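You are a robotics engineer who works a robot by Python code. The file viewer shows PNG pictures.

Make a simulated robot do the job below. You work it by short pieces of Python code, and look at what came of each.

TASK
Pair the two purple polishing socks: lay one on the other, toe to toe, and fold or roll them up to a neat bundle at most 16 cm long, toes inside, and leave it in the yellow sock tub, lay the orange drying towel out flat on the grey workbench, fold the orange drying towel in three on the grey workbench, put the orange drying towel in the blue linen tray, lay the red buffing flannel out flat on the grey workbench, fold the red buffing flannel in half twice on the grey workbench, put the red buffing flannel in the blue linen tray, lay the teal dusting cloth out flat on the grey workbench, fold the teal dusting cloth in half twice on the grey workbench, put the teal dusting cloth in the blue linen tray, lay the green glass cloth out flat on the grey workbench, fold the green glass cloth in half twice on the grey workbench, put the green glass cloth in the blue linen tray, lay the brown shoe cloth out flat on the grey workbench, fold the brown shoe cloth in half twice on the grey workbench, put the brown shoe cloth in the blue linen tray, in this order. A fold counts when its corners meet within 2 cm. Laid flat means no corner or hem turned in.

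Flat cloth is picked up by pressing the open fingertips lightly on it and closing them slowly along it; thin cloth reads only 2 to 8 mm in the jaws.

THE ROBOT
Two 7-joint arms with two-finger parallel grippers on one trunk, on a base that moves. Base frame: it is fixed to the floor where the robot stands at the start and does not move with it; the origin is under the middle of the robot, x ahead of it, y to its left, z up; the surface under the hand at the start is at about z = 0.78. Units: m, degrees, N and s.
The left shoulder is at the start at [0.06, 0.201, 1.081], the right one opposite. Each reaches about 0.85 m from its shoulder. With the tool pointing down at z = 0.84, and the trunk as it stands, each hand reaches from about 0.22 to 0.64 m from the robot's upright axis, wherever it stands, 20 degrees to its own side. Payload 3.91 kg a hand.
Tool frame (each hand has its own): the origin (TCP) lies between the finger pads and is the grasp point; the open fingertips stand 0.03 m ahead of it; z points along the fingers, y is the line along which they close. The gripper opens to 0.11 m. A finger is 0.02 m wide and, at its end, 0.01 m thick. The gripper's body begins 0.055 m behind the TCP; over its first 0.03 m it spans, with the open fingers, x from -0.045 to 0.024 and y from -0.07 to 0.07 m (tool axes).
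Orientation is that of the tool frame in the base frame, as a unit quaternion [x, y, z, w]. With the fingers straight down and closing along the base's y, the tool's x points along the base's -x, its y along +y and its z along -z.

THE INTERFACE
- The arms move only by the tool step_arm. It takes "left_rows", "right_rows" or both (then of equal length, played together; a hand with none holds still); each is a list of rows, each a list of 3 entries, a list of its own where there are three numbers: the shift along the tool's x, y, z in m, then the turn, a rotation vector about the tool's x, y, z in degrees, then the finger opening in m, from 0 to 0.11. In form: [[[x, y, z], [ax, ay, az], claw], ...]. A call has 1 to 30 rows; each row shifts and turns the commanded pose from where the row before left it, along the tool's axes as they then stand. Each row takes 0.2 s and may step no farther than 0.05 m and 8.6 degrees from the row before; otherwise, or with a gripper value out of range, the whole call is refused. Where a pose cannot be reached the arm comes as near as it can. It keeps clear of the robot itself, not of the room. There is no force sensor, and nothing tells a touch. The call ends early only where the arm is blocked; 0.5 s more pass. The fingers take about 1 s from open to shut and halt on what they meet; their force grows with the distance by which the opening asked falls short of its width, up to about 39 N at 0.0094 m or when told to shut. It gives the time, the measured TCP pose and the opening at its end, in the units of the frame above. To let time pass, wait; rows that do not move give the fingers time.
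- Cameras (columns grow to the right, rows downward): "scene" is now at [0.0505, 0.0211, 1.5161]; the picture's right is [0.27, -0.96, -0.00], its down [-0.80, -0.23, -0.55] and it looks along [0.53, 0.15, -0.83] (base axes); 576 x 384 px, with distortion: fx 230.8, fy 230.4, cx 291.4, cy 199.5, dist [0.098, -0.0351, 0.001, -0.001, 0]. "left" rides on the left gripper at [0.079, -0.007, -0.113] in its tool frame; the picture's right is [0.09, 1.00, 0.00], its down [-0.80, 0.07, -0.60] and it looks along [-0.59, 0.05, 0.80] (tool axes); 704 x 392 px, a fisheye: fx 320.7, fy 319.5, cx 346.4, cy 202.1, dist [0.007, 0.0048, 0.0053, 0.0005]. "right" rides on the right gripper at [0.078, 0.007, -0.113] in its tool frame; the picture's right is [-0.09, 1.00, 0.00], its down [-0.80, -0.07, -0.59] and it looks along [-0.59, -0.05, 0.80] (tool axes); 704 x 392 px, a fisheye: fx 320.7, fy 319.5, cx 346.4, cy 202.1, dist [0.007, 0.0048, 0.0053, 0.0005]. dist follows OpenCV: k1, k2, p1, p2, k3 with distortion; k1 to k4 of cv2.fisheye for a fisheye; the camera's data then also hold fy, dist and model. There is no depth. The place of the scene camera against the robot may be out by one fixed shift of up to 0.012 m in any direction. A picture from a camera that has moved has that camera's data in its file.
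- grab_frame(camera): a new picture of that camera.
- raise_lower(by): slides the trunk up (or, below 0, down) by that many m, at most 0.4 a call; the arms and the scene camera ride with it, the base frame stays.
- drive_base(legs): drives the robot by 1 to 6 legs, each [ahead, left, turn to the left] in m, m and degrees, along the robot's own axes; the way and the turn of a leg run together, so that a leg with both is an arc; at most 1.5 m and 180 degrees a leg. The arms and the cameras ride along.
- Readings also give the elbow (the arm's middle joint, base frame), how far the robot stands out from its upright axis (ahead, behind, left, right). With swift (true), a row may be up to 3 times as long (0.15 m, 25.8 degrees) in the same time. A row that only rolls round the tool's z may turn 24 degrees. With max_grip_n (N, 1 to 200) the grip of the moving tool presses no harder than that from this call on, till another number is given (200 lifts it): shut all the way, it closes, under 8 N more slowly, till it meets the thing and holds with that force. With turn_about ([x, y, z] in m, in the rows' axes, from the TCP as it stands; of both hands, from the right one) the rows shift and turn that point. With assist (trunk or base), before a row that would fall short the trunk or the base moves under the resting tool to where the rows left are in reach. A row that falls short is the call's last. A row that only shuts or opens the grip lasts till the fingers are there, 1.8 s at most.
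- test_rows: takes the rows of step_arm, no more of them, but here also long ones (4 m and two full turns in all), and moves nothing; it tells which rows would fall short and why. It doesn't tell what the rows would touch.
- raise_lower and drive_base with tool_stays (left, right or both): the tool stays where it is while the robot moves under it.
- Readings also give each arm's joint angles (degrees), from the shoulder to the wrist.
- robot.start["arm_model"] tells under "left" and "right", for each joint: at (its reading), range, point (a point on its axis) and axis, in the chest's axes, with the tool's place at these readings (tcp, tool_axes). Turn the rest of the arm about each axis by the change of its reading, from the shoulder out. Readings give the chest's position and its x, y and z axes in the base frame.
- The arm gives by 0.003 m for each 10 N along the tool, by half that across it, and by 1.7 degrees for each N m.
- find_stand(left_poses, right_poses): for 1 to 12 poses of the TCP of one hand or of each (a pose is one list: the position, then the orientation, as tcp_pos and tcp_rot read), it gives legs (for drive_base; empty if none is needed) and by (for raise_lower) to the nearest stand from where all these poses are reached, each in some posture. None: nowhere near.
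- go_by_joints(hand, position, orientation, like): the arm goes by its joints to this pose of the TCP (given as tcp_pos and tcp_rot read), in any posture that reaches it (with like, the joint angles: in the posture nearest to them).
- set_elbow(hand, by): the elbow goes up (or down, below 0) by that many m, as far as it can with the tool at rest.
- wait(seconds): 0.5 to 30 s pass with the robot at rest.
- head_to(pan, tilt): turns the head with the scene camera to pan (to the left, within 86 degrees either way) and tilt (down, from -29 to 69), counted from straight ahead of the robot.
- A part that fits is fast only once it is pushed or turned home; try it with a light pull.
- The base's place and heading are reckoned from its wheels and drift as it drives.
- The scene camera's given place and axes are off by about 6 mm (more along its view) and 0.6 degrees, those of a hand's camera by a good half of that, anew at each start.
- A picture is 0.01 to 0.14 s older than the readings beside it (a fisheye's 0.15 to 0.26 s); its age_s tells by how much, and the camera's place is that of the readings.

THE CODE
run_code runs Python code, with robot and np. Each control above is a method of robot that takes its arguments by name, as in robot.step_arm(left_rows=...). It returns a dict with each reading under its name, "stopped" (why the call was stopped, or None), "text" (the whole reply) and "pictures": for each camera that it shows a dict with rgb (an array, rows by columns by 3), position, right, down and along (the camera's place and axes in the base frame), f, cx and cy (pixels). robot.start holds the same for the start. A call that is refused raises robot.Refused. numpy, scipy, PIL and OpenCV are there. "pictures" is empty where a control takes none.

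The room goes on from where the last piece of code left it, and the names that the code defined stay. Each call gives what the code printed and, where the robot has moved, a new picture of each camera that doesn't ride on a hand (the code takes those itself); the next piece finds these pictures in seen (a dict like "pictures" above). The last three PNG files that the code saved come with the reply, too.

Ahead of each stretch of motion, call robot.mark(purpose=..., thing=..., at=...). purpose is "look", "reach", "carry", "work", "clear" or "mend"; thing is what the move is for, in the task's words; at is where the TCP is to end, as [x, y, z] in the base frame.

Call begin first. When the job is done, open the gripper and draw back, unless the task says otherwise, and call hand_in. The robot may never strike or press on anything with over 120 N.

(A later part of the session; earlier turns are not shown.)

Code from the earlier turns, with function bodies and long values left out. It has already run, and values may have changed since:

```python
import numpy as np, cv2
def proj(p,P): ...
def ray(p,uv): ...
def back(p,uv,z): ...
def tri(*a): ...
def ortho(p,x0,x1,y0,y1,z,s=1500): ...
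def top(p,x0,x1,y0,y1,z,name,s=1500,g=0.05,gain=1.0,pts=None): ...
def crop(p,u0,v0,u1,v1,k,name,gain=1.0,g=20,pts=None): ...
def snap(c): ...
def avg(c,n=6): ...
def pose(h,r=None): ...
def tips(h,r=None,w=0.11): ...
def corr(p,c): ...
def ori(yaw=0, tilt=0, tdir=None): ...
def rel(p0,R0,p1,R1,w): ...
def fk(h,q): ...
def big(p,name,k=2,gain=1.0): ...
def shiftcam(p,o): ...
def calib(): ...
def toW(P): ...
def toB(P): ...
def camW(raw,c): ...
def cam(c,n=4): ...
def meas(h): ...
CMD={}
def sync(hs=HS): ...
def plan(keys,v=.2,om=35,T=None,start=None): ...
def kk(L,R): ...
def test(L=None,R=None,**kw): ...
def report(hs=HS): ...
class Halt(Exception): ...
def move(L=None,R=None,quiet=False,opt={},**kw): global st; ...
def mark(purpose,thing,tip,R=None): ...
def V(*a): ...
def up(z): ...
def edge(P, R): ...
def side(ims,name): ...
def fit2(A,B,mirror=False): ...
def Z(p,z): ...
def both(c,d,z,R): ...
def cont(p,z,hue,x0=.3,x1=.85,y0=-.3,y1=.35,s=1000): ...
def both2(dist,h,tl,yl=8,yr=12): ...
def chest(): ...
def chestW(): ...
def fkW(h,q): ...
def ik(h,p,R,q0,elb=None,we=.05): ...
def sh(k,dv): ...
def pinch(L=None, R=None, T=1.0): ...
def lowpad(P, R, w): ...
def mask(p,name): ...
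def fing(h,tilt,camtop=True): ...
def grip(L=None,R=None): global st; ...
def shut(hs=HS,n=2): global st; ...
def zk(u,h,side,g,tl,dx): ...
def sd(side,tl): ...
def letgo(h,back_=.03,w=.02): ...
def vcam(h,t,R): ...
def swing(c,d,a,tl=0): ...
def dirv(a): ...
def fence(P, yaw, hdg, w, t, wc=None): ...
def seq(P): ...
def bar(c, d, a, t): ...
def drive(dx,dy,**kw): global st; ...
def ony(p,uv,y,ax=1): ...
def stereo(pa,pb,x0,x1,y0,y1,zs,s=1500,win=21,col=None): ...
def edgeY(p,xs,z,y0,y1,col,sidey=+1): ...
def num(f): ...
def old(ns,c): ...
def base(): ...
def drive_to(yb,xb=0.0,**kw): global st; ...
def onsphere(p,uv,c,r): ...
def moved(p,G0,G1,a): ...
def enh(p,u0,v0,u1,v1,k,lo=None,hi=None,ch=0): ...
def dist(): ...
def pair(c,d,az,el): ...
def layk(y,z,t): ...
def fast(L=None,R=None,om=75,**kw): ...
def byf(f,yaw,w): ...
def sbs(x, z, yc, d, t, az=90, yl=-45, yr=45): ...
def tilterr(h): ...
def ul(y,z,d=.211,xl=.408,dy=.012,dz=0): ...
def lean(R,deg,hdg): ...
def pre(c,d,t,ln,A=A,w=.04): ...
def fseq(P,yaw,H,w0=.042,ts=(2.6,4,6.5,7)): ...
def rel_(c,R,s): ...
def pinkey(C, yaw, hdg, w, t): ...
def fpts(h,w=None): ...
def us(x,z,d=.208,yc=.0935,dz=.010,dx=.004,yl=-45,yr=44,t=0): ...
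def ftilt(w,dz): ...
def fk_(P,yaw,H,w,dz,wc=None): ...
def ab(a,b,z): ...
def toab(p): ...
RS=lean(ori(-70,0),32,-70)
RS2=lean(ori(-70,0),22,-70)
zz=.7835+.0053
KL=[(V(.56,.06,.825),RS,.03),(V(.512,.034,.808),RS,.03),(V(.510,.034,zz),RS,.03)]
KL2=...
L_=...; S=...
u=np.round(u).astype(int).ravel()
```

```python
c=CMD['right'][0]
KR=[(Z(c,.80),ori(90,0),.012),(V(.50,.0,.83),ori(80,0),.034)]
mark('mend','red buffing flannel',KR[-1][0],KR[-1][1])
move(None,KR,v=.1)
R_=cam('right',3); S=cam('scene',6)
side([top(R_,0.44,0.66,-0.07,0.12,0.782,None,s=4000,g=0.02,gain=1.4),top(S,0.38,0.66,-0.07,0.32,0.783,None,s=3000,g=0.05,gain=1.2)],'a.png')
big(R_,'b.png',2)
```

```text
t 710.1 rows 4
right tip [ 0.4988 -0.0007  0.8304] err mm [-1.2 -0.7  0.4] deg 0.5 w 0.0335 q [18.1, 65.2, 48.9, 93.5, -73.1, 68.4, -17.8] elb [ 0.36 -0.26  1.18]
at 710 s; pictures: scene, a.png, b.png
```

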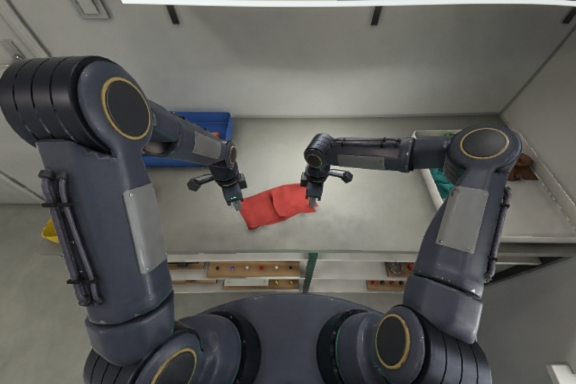

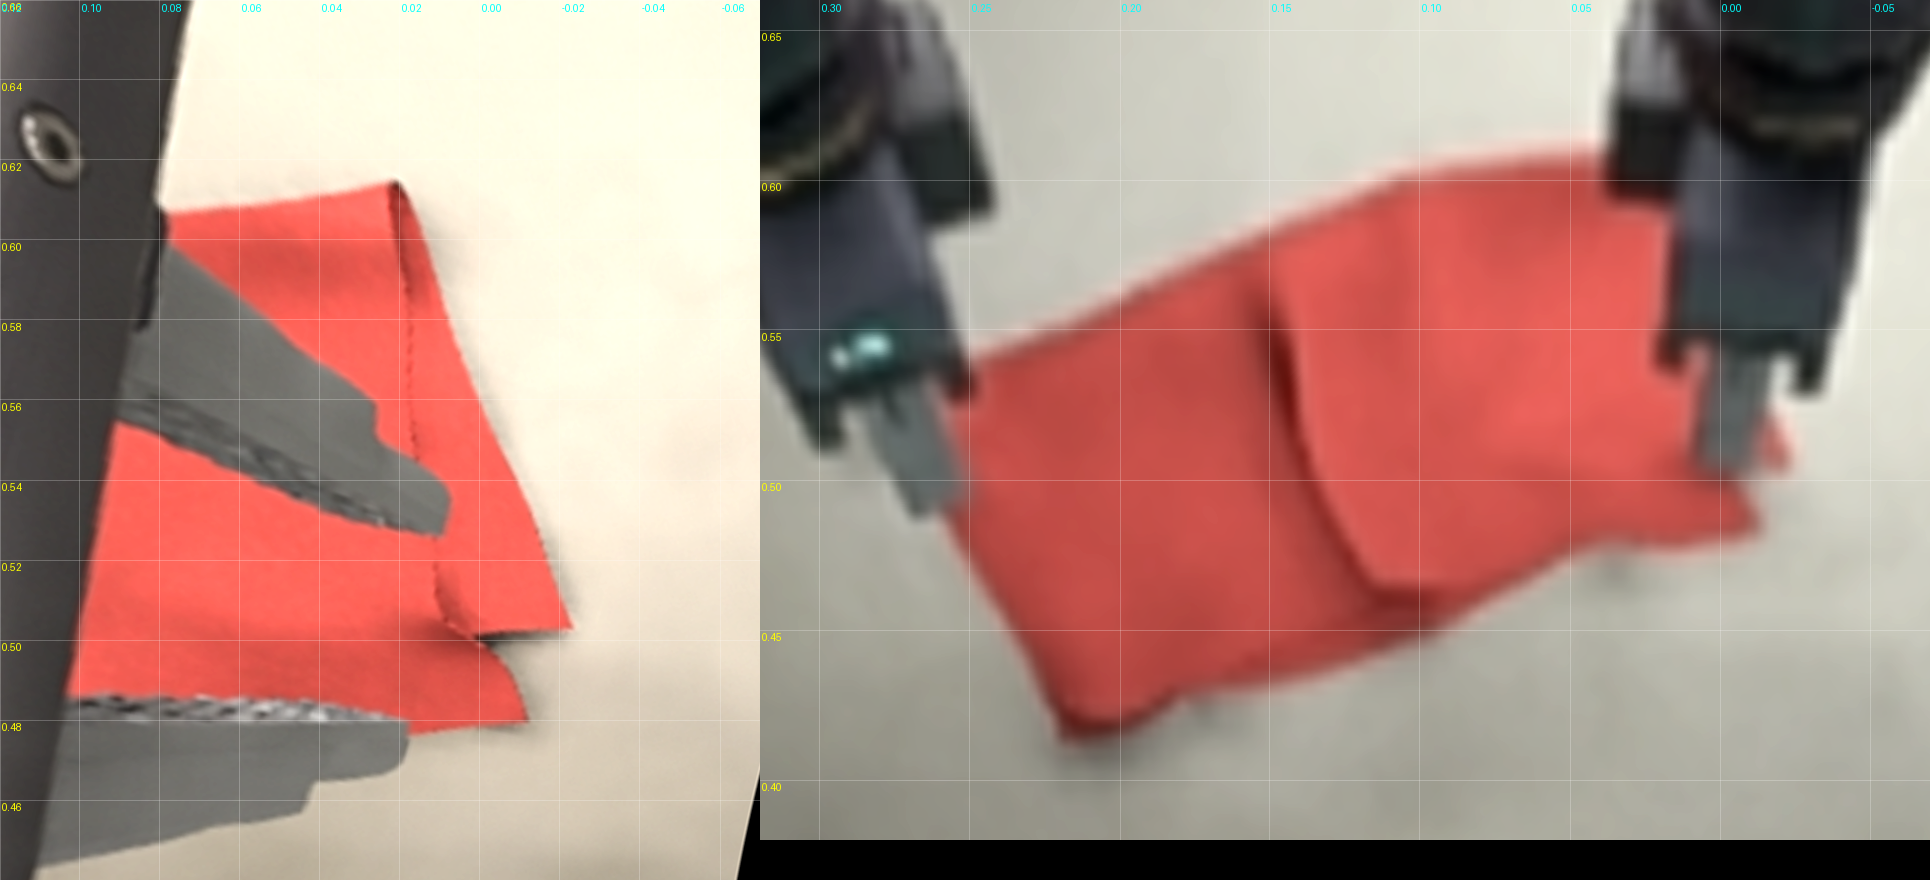

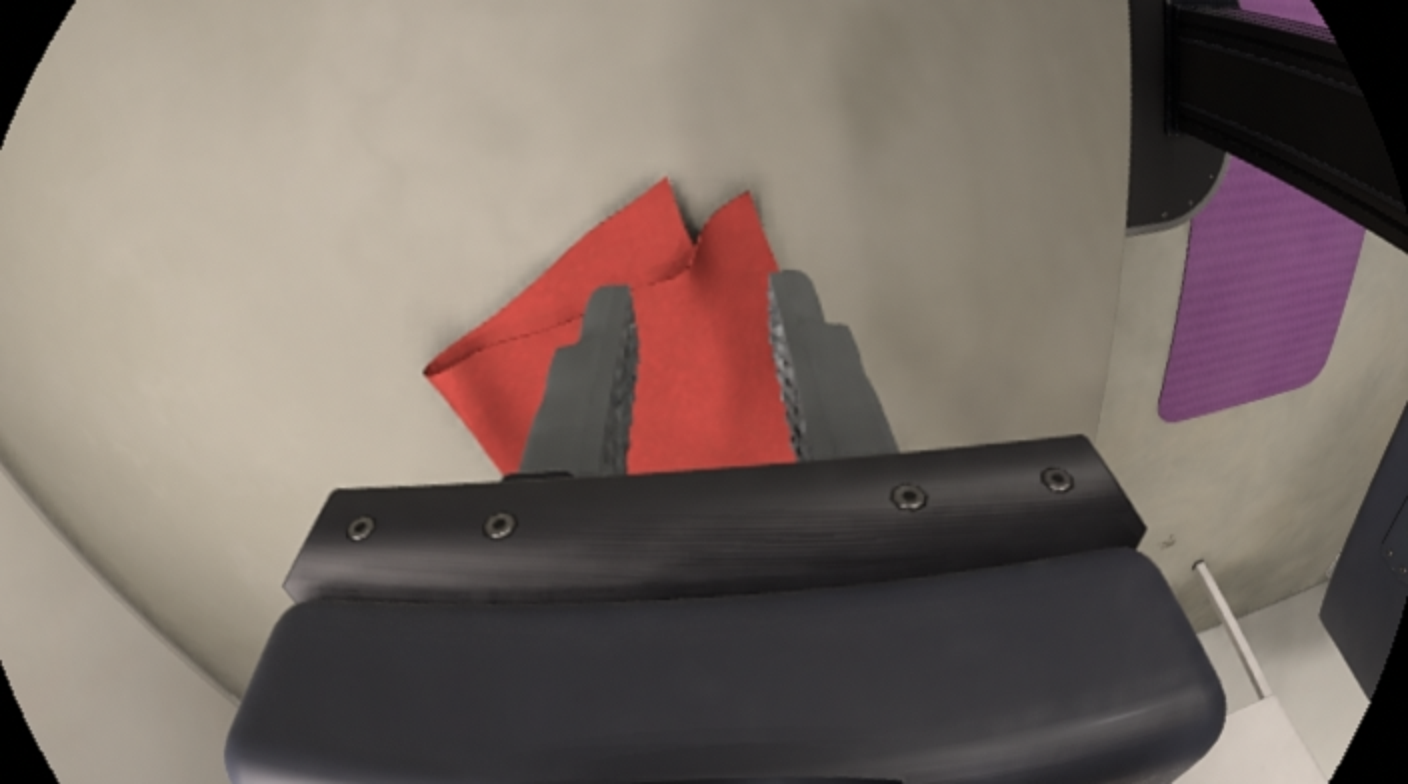

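```python
L0=L_
KL=[(V(.445,.225,.84),ori(-20,0),.04),(V(.432,.205,.822),ori(20,0),.045)]
KR=[(V(.499,.012,.82),ori(88,0),.032),(V(.499,.021,.806),ori(93,0),.032)]
mark('mend','red buffing flannel',KL[-1][0],KL[-1][1])
fast(KL,KR,om=70)
L_=cam('left',3); R_=cam('right',3)
crop(L_,250,60,470,240,6,'a.png',gain=1.5,g=20)
side([top(L_,0.39,0.50,0.14,0.28,0.782,None,s=6000,g=0.02,gain=1.4),top(R_,0.45,0.56,-0.04,0.08,0.782,None,s=6000,g=0.02,gain=1.4)],'b.png')
```

```text
test 8 every row is in reach
t 712.1 rows 8
left tip [0.4334 0.2039 0.8227] err mm [ 1.4 -1.1  0.7] deg 0.6 w 0.0448 q [-40.9, 55.1, -40.3, 109.2, 24.9, 31.0, 11.6] elb [0.27 0.18 1.32]
right tip [0.4969 0.0208 0.806 ] err mm [-2.1 -0.2  0. ] deg 0.4 w 0.0317 q [16.6, 70.3, 48.5, 91.9, -76.9, 68.0, -28.0] elb [ 0.37 -0.24  1.16]
at 712 s; pictures: scene, a.png, b.png
```

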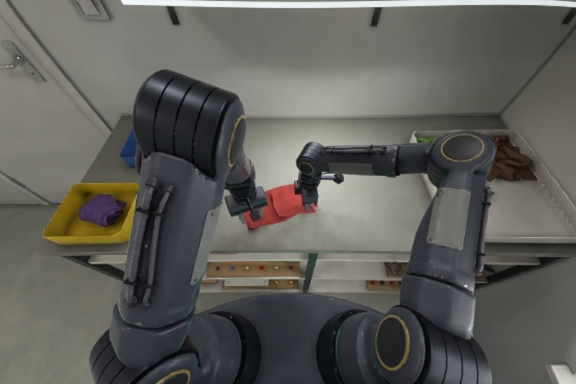

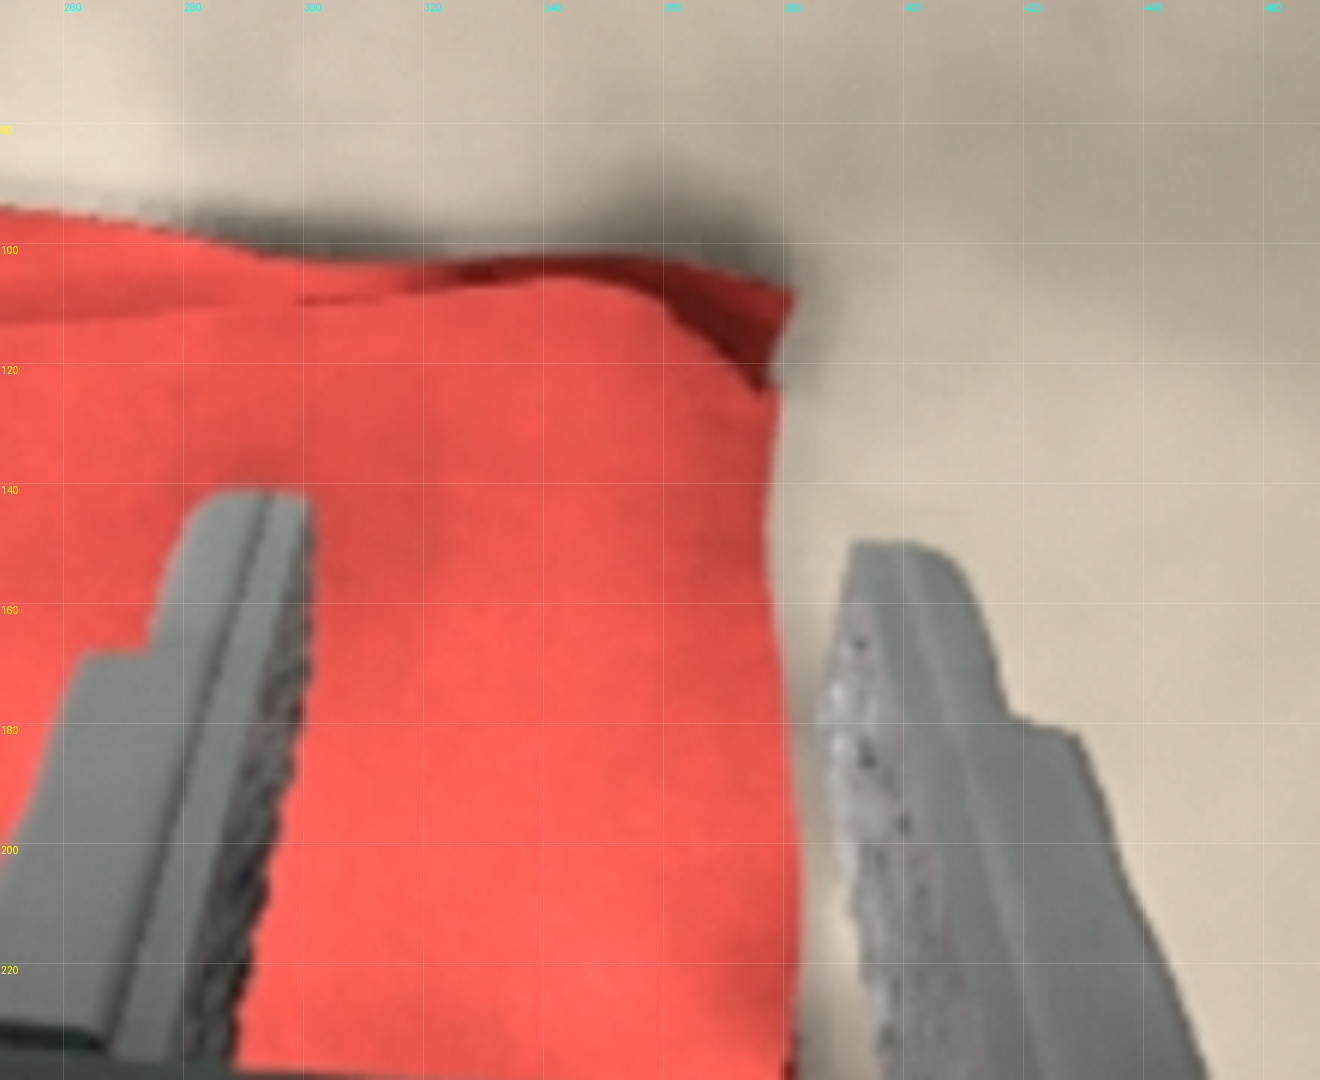

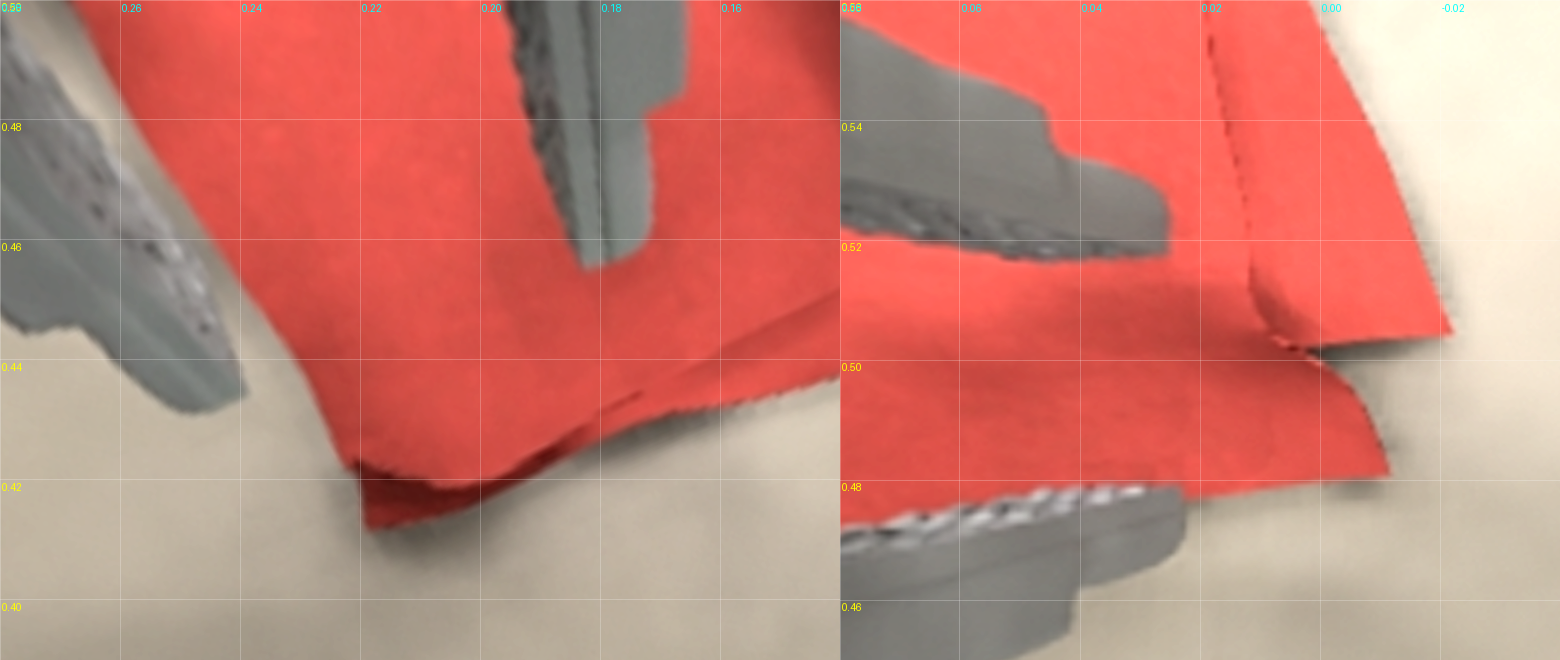

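```python
PL=V(.436,.188,.7805); PR=V(.4865,.019,.7785)
KL=[fence(PL,20,-70,.045,-5)]; KR=[fence(PR,93,183,.032,-8)]
mark('mend','red buffing flannel',KL[-1][0],KL[-1][1])
move(KL,KR,v=.07,quiet=True); print(fpts('left'),fpts('right'))
KL=[fence(PL+up(.0008),20,-70,.02,-6),fence(PL+up(.002),20,-70,.003,-5,0)]; KR=[fence(PR+up(.001),93,183,.015,-10),fence(PR+up(.002),93,183,.003,-8,0)]
move(KL,KR,T=[.8,.7],quiet=True); grip(0,0)
KL=[(CMD['left'][0]+V(.004,0,.03),ori(20,0),0)]; KR=[(CMD['right'][0]+V(.006,0,.03),ori(93,0),0)]
move(KL,KR,v=.08)
L_=cam('left',3); R_=cam('right',3); S=cam('scene',6)
top(S,0.38,0.66,-0.07,0.32,0.783,'a.png',s=3000,g=0.05,gain=1.2)
big(L_,'b.png',2); big(R_,'c.png',2)
```

```text
([(array([0.4395, 0.1868, 0.7836]), array([0.4419, 0.1803, 0.7829])), (array([0.4239, 0.2286, 0.7877]), array([0.4215, 0.2351, 0.7883]))], -0.0) ([(array([0.5152, 0.0199, 0.7858]), array([0.5221, 0.0203, 0.7867])), (array([0.4839, 0.0184, 0.7814]), array([0.477 , 0.0181, 0.7804]))], -0.0001)
left w 0.0 716.0
right w 0.0019 716.0
t 717.3 rows 4
left tip [0.4414 0.1886 0.8135] err mm [ 1.9 -0.9  0.9] deg 0.6 w 0.0 q [-41.8, 57.3, -39.4, 106.9, 25.0, 31.5, 14.1] elb [0.28 0.17 1.32]
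right tip [0.4921 0.0182 0.8128] err mm [-1.9 -0.9  2.1] deg 0.4 w 0.0018 q [16.6, 68.5, 48.5, 93.4, -75.6, 67.8, -27.9] elb [ 0.37 -0.25  1.16]
at 717 s; pictures: scene, a.png, b.png, c.png
```

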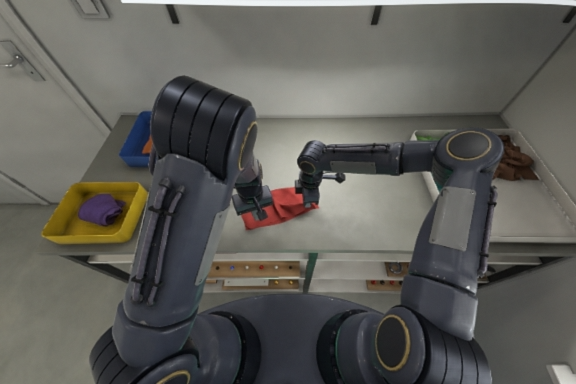

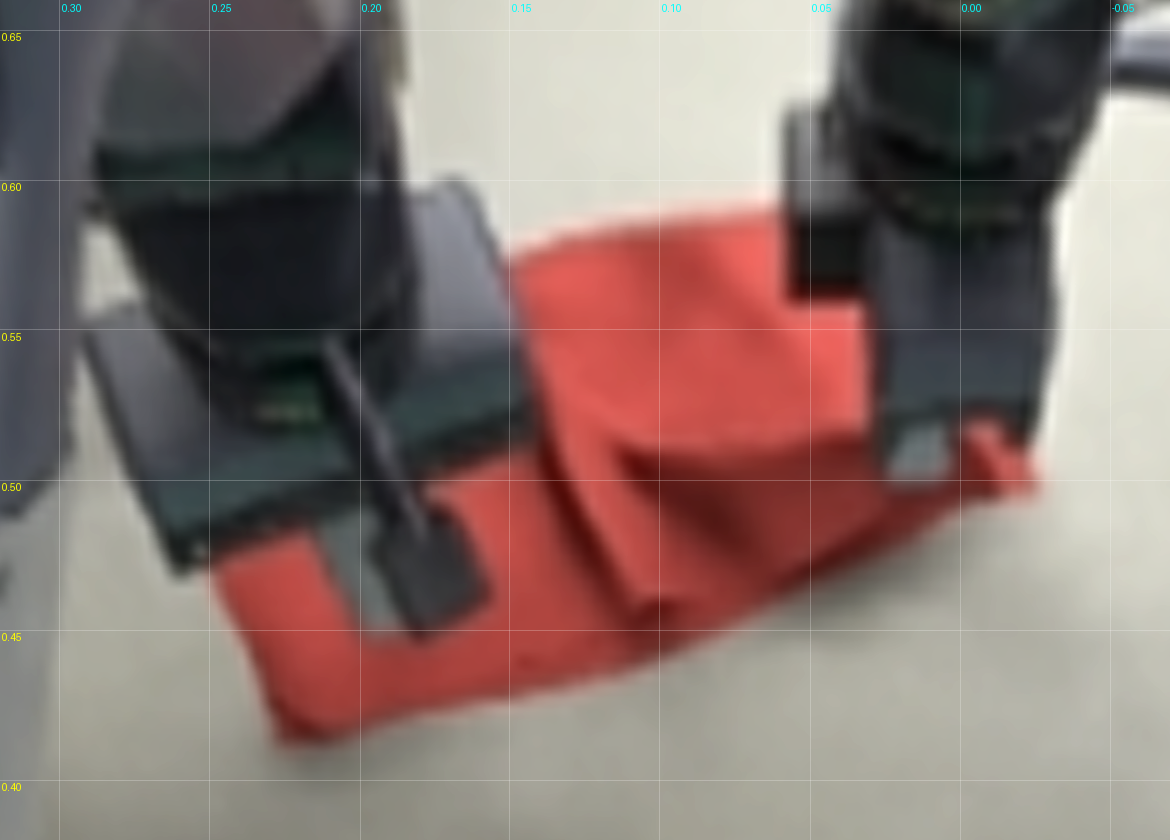

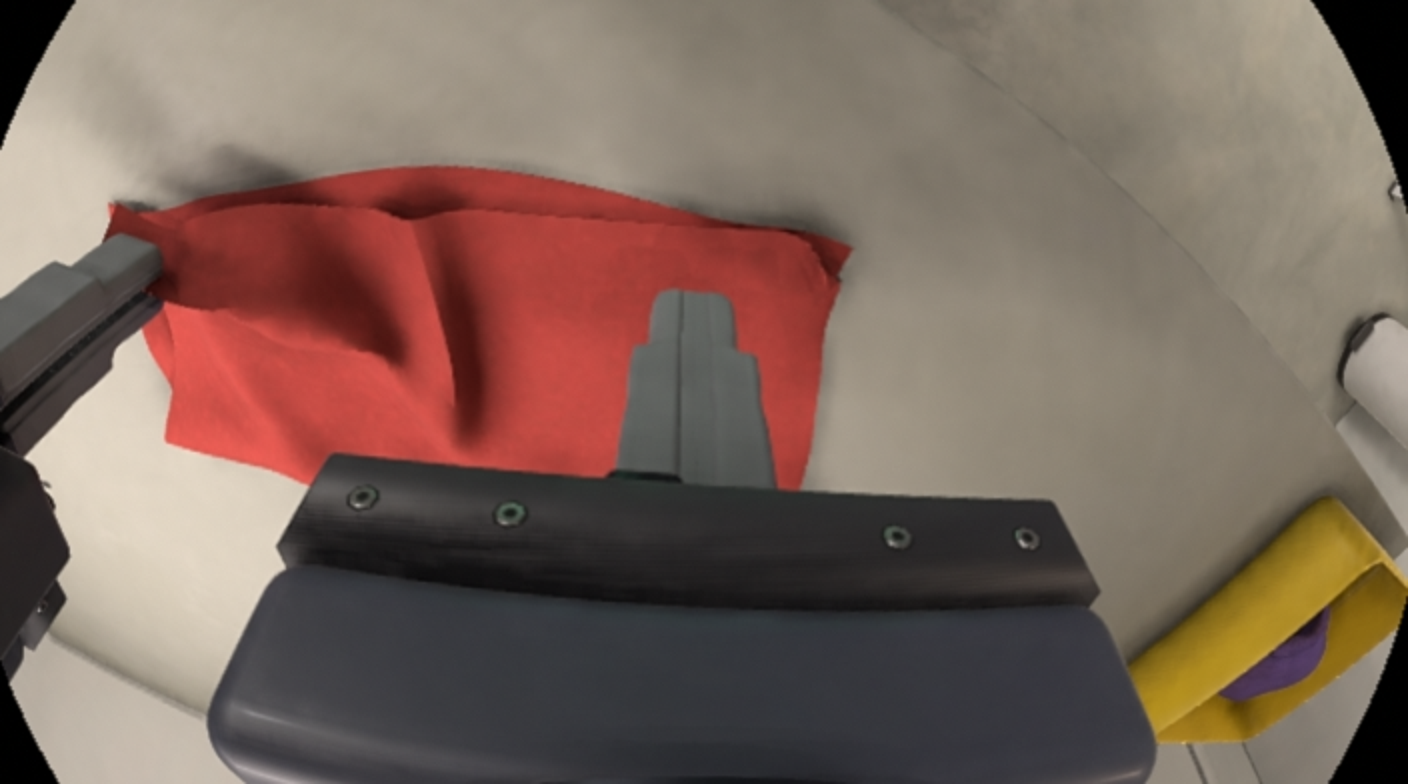

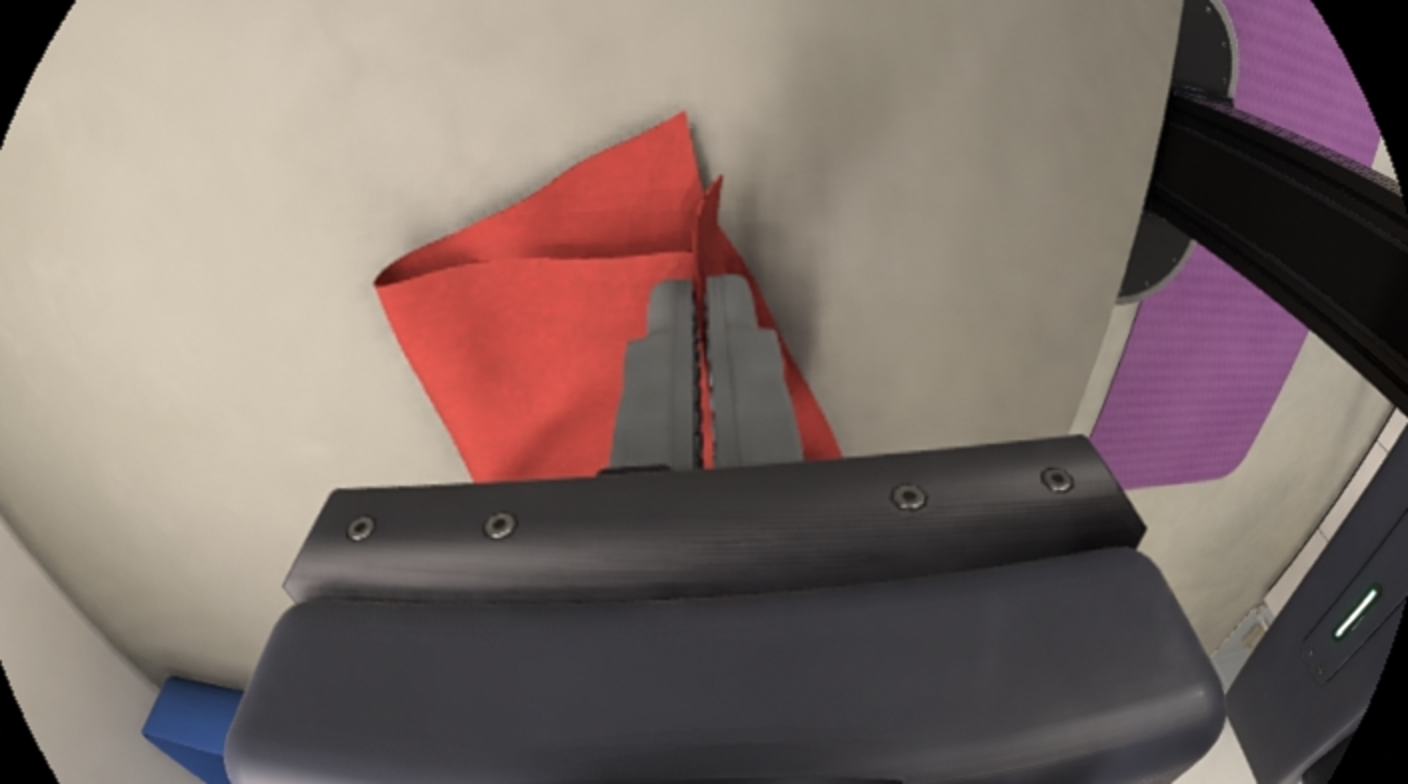

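```python
tt=back(L_,(840/2,282/2),.783); tb=back(L_,(852/2,247/2),.782); te=back(L_,(822/2,360/2),.783); tn=back(L_,(700/2,226/2),.784)
print(np.round([tt,tb,te,tn],4))
PL=V(.441,.196,.7800)
KL=[(fk_(PL,20,-70,.044,.0008)[0]+up(.018),ori(20,1,-70),.044),fk_(PL,20,-70,.044,.0008)]
mark('mend','red buffing flannel',KL[-1][0],KL[-1][1])
move(KL,None,T=[.7,.5],quiet=True); print(fpts('left'))
move([fk_(PL,20,-70,.02,.0008)],None,T=[.9],quiet=True); print(fpts('left'))
L_=cam('left',3); crop(L_,250,60,470,240,6,'a.png',gain=1.5,g=0)
```

```text
[[0.4235 0.2314 0.783 ]
 [0.4119 0.2288 0.782 ]
 [0.4505 0.2416 0.783 ]
 [0.4261 0.1844 0.784 ]]
([(array([0.444 , 0.1945, 0.7831]), array([0.4464, 0.188 , 0.7832])), (array([0.4286, 0.2354, 0.7827]), array([0.4262, 0.242 , 0.7826]))], 0.0)
([(array([0.4439, 0.1964, 0.7806]), array([0.4463, 0.1898, 0.7808])), (array([0.437 , 0.2146, 0.7802]), array([0.4346, 0.2212, 0.78  ]))], 0.0)
at 721 s; pictures: scene, a.png
```

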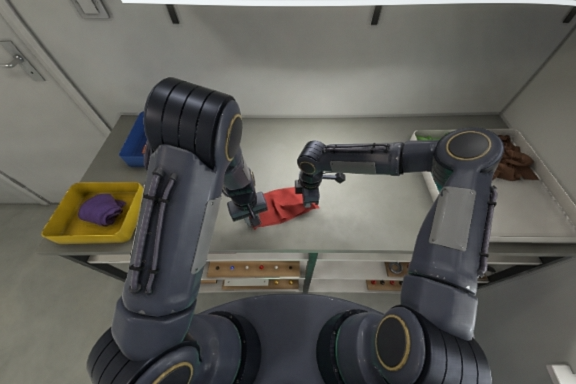

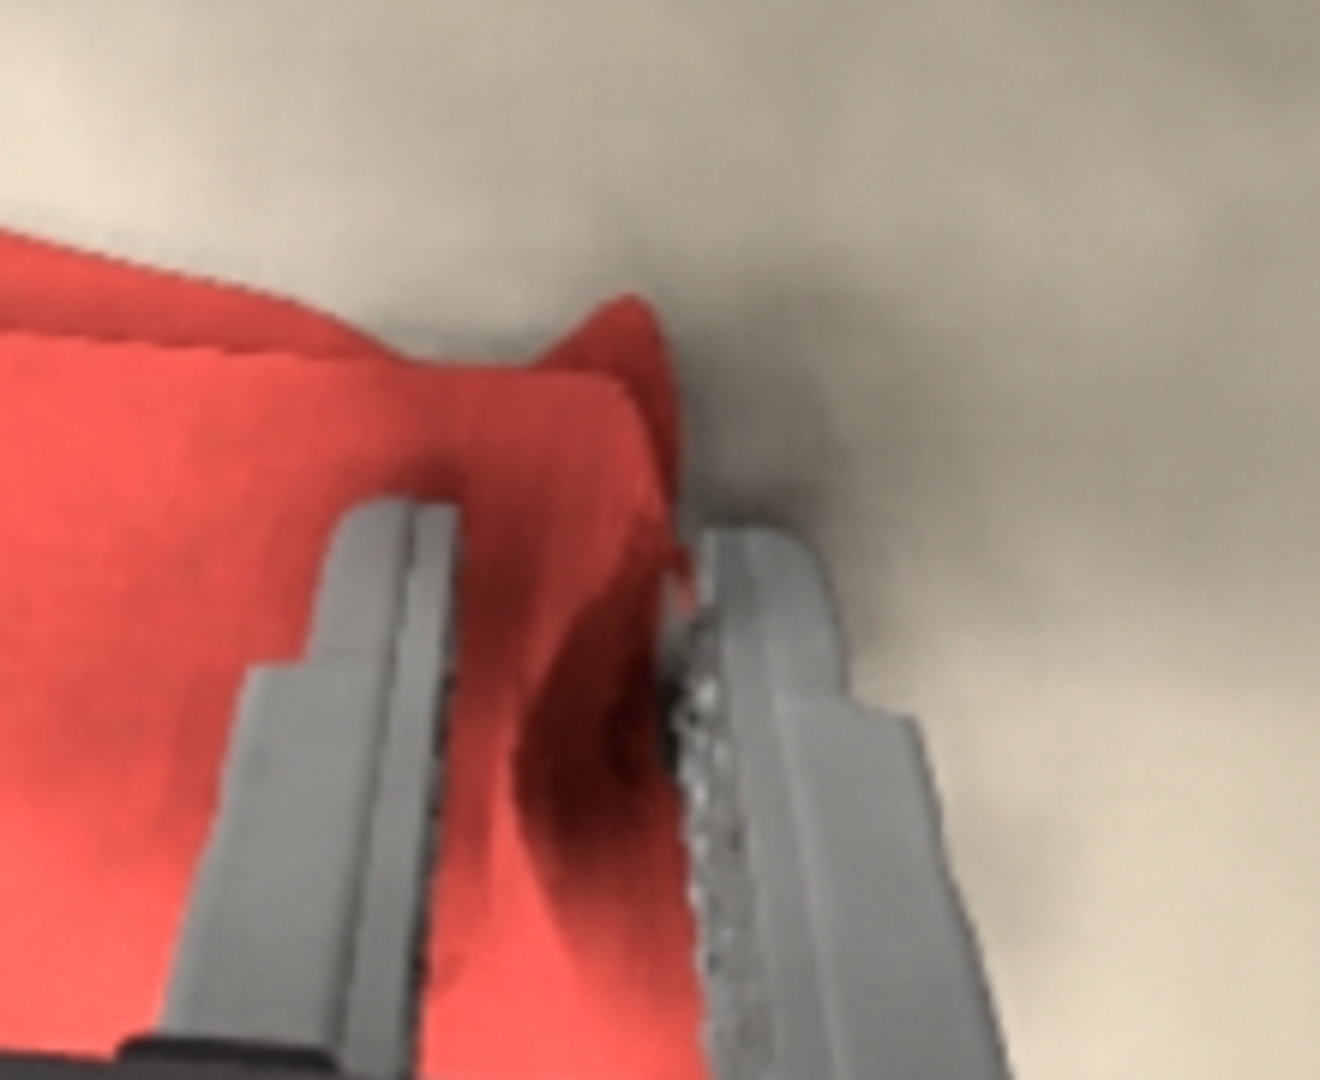

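```python
move([fk_(PL+up(.001),20,-70,.004,.0004,0)],None,T=[.7],quiet=True); grip(0,None)
R_=cam('right',3)
top(R_,0.44,0.62,-0.06,0.10,0.781,'a.png',s=5000,g=0.02,gain=1.4)
L_=cam('left',3); big(L_,'b.png',2)
```

```text
left w 0.0027 722.6
at 723 s; pictures: scene, a.png, b.png
```

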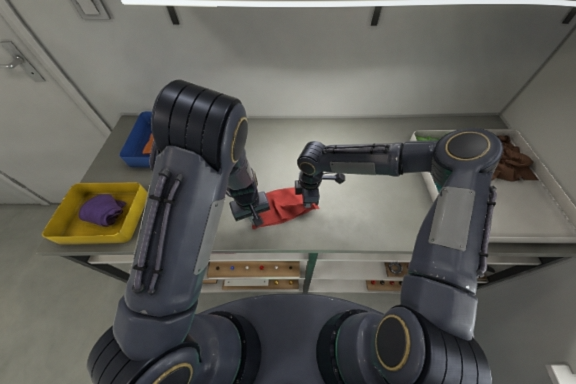

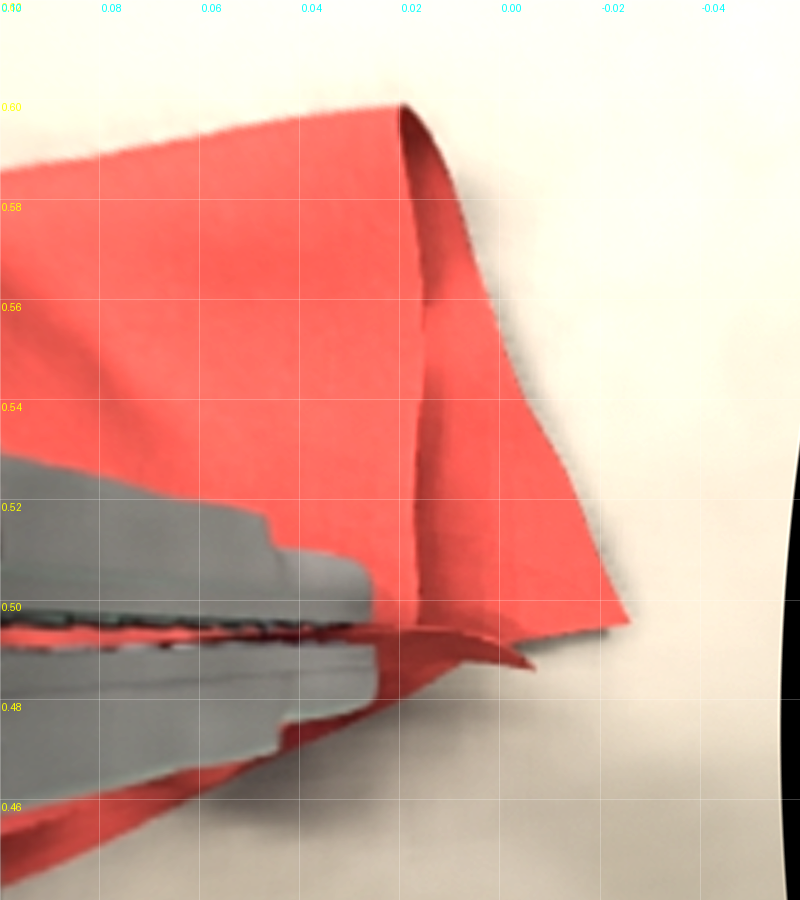

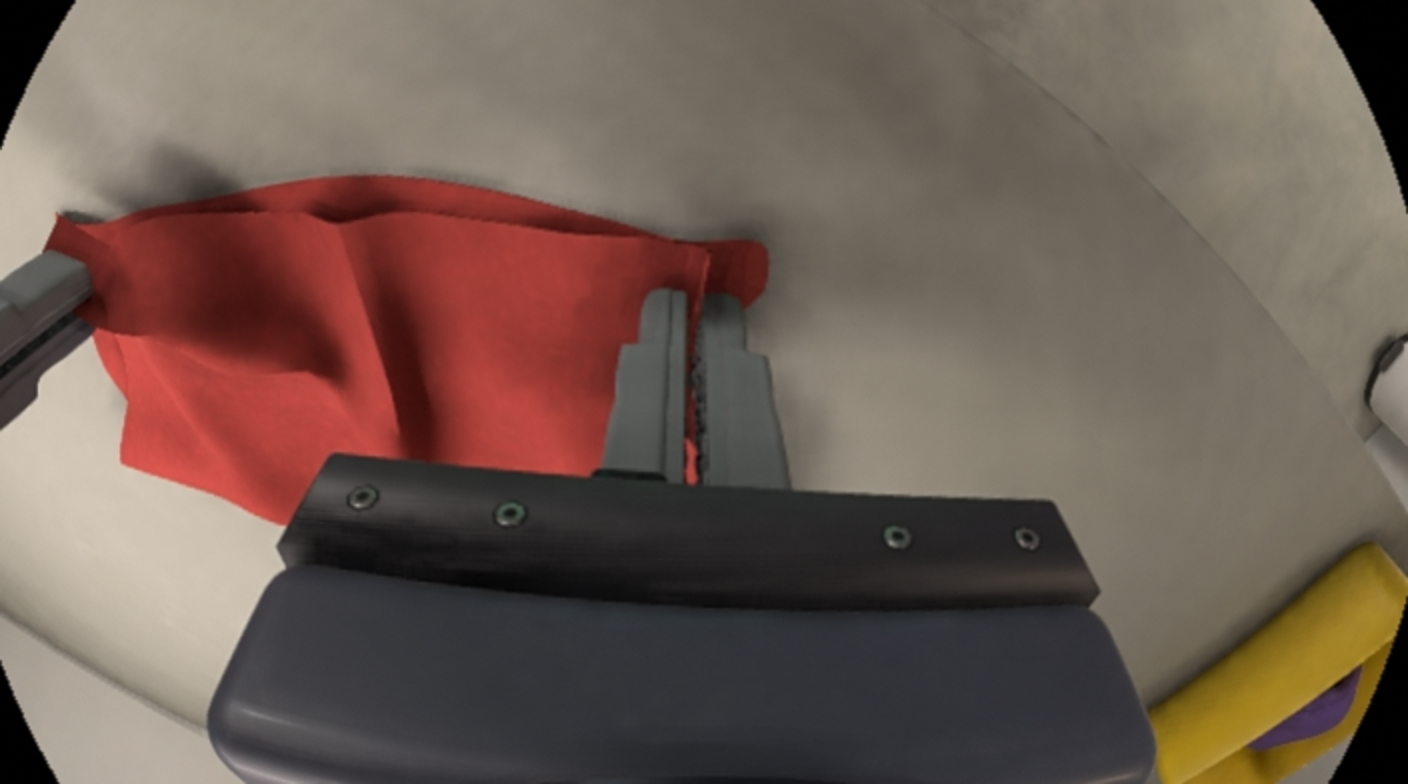

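```python
KL=[(CMD['left'][0]+V(.002,.002,.04),ori(20,0),0)]
mark('mend','red buffing flannel',KL[-1][0],KL[-1][1])
move(KL,None,v=.08)
L_=cam('left',3); S=cam('scene',6)
top(S,0.38,0.66,-0.07,0.32,0.783,'a.png',s=3000,g=0.05,gain=1.2); big(L_,'b.png',2)
```

```text
t 723.9 rows 4
left tip [0.4452 0.1996 0.8221] err mm [ 2.8 -0.3  1.2] deg 0.5 w 0.0027 q [-41.2, 56.2, -40.6, 107.2, 25.5, 32.2, 11.8] elb [0.28 0.17 1.32]
at 724 s; pictures: scene, a.png, b.png
```

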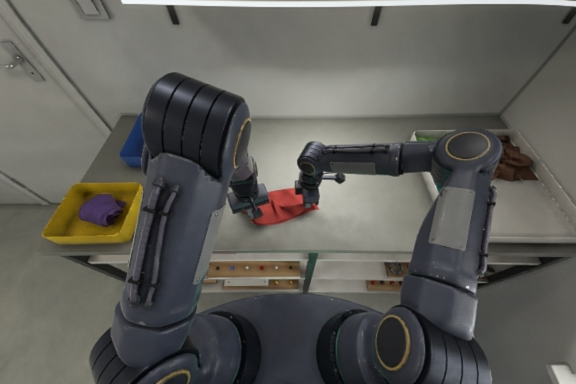

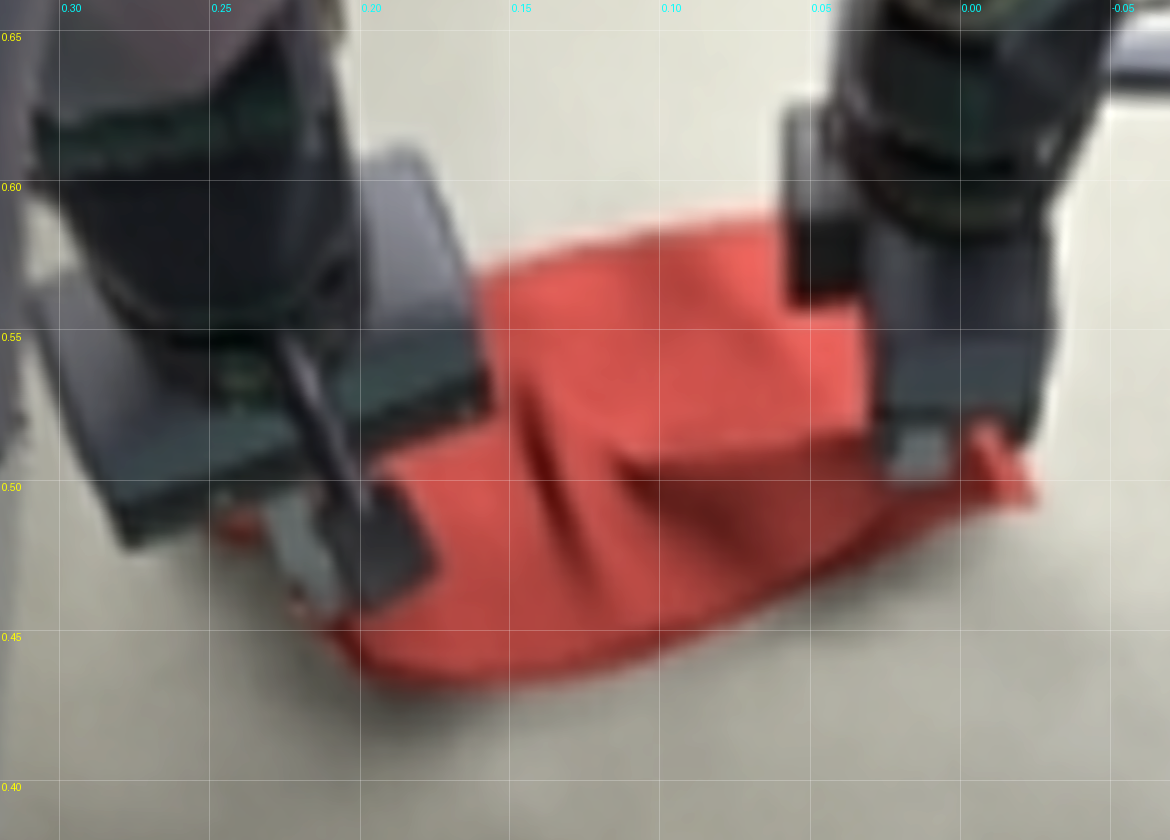

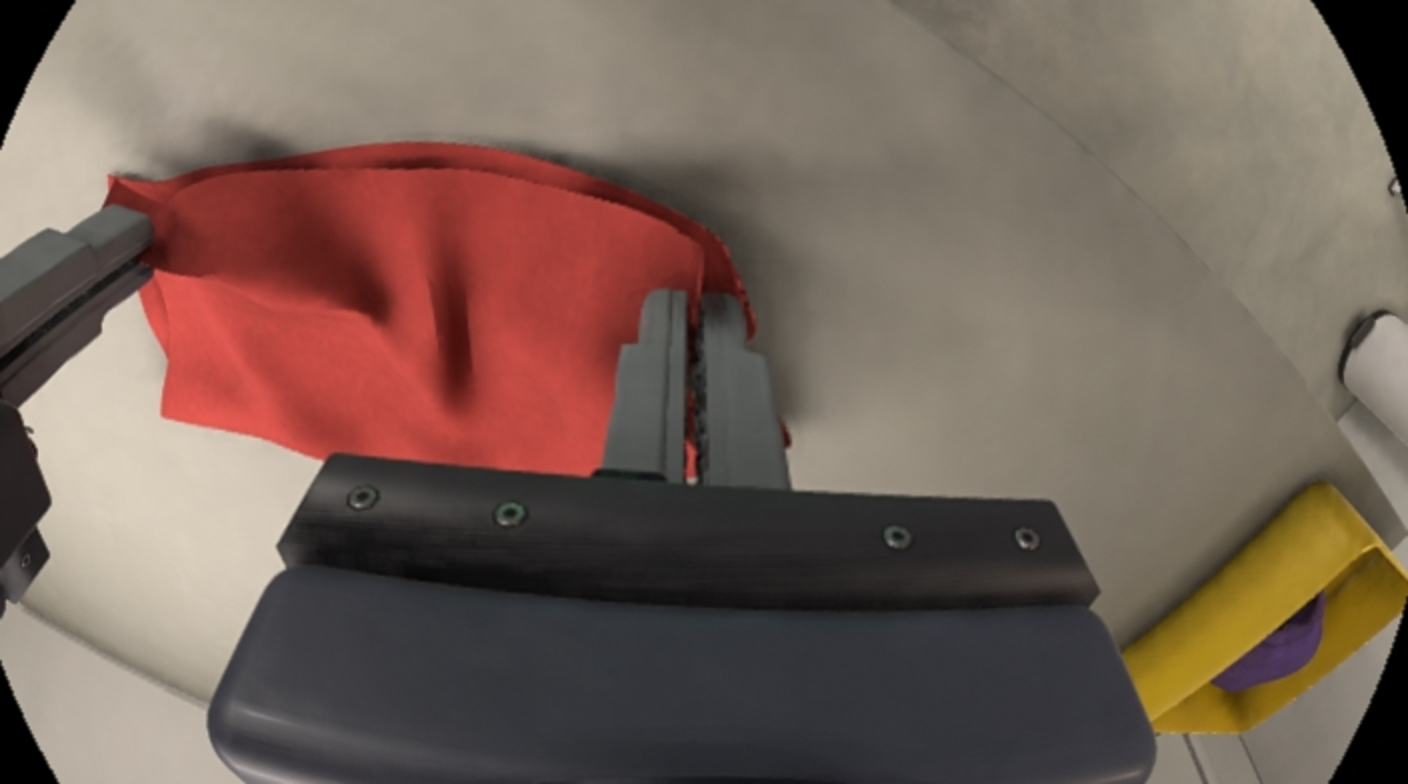

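```python
crop(L_,280,70,430,250,7,'a.png',gain=1.7,g=0)
u=np.round(proj(S,V(.44,.2,.81))).astype(int).ravel()
crop(S,u[0]-25,u[1]-25,u[0]+30,u[1]+20,22,'b.png',gain=1.5,g=0)
```

```text
at 724 s; pictures: a.png, b.png
```

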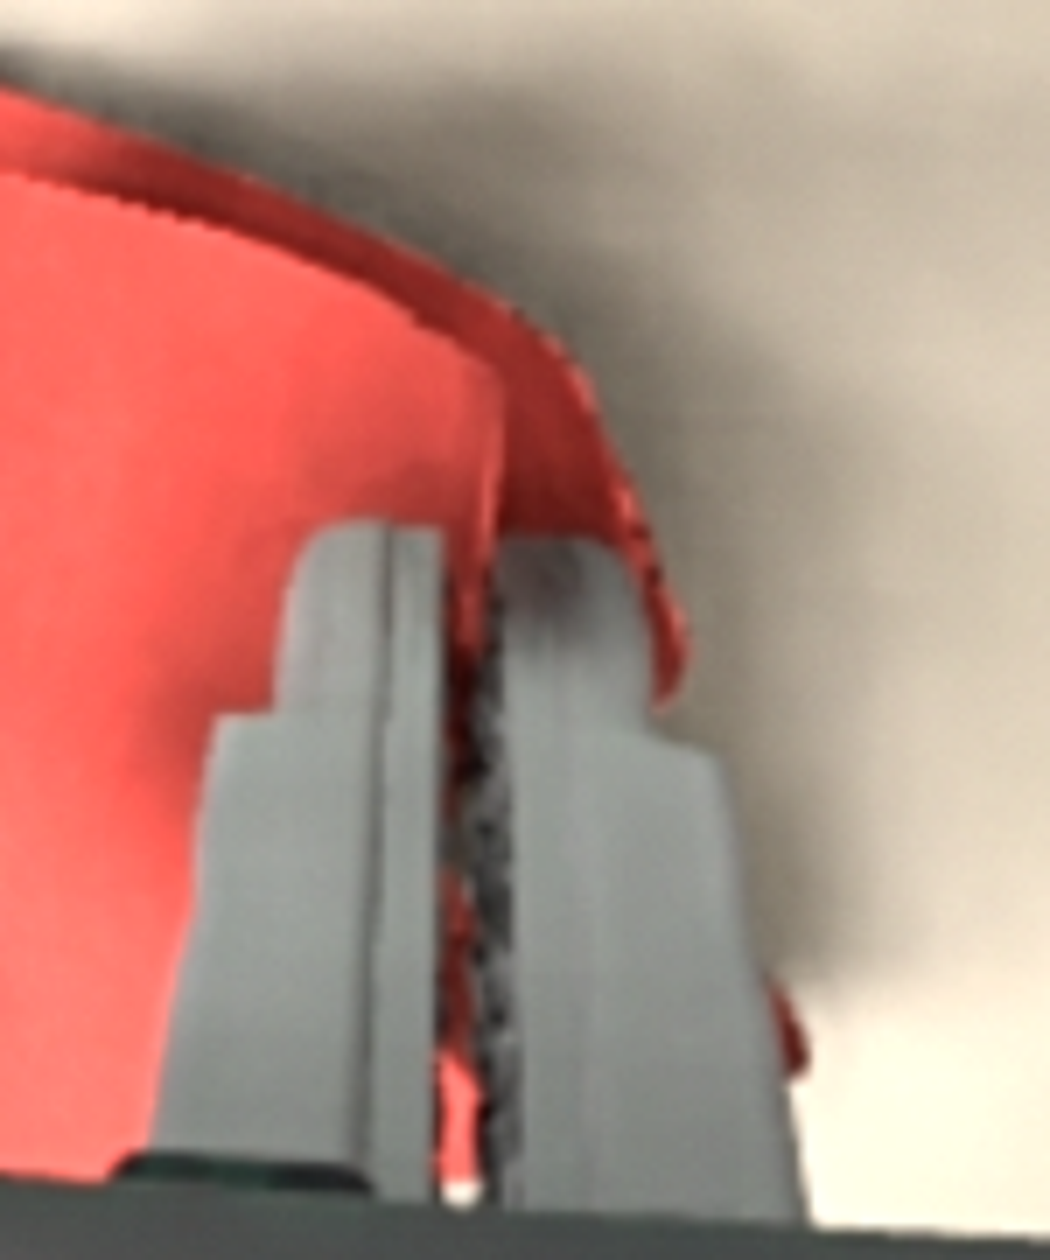

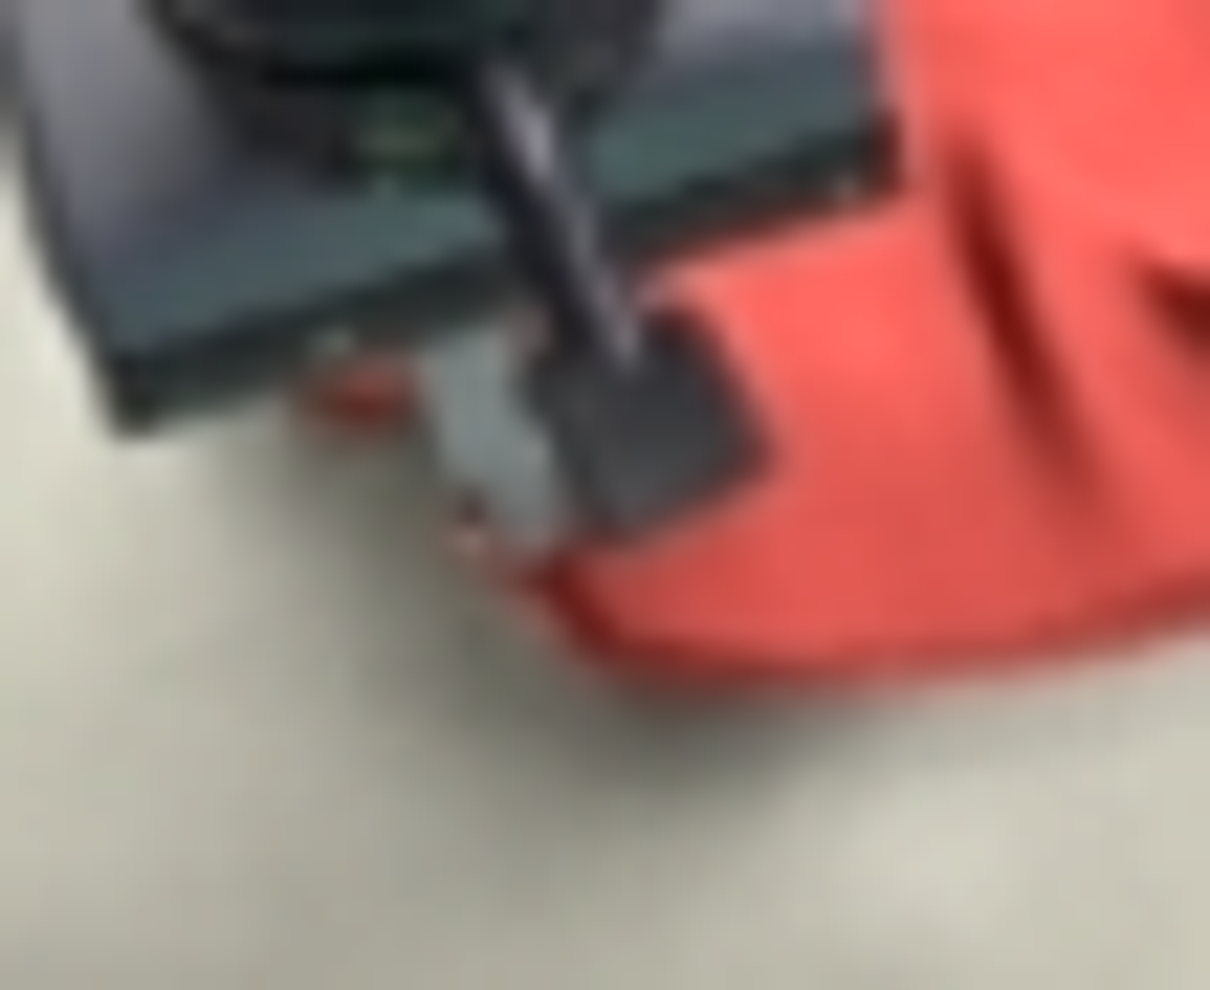

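```python
print(dist())
KL=[(V(.475,.215,.89),ori(14,0),0)]; KR=[(V(.515,.025,.86),ori(90,0),0)]
mark('mend','red buffing flannel',KL[-1][0],KL[-1][1])
move(KL,KR,v=.12)
L_=cam('left',3); S=cam('scene',6); R_=cam('right',3)
u=np.round(proj(S,V(.49,.12,.83))).astype(int).ravel()
crop(S,u[0]-60,u[1]-45,u[0]+60,u[1]+40,10,'a.png',gain=1.3,g=0); big(L_,'b.png',2); big(R_,'c.png',2)
```

```text
0.18758501492616764
t 725.4 rows 5
left tip [0.4774 0.2149 0.8918] err mm [ 2.4 -0.1  1.8] deg 0.7 w 0.0027 q [-42.6, 49.5, -45.3, 100.0, 18.4, 45.3, 9.5] elb [0.26 0.2  1.35]
right tip [0.5138 0.024  0.8618] err mm [-1.2 -1.   1.8] deg 0.5 w 0.0018 q [14.4, 65.7, 51.7, 88.2, -70.5, 73.2, -29.1] elb [ 0.36 -0.24  1.19]
at 726 s; pictures: scene, a.png, b.png, c.png
```

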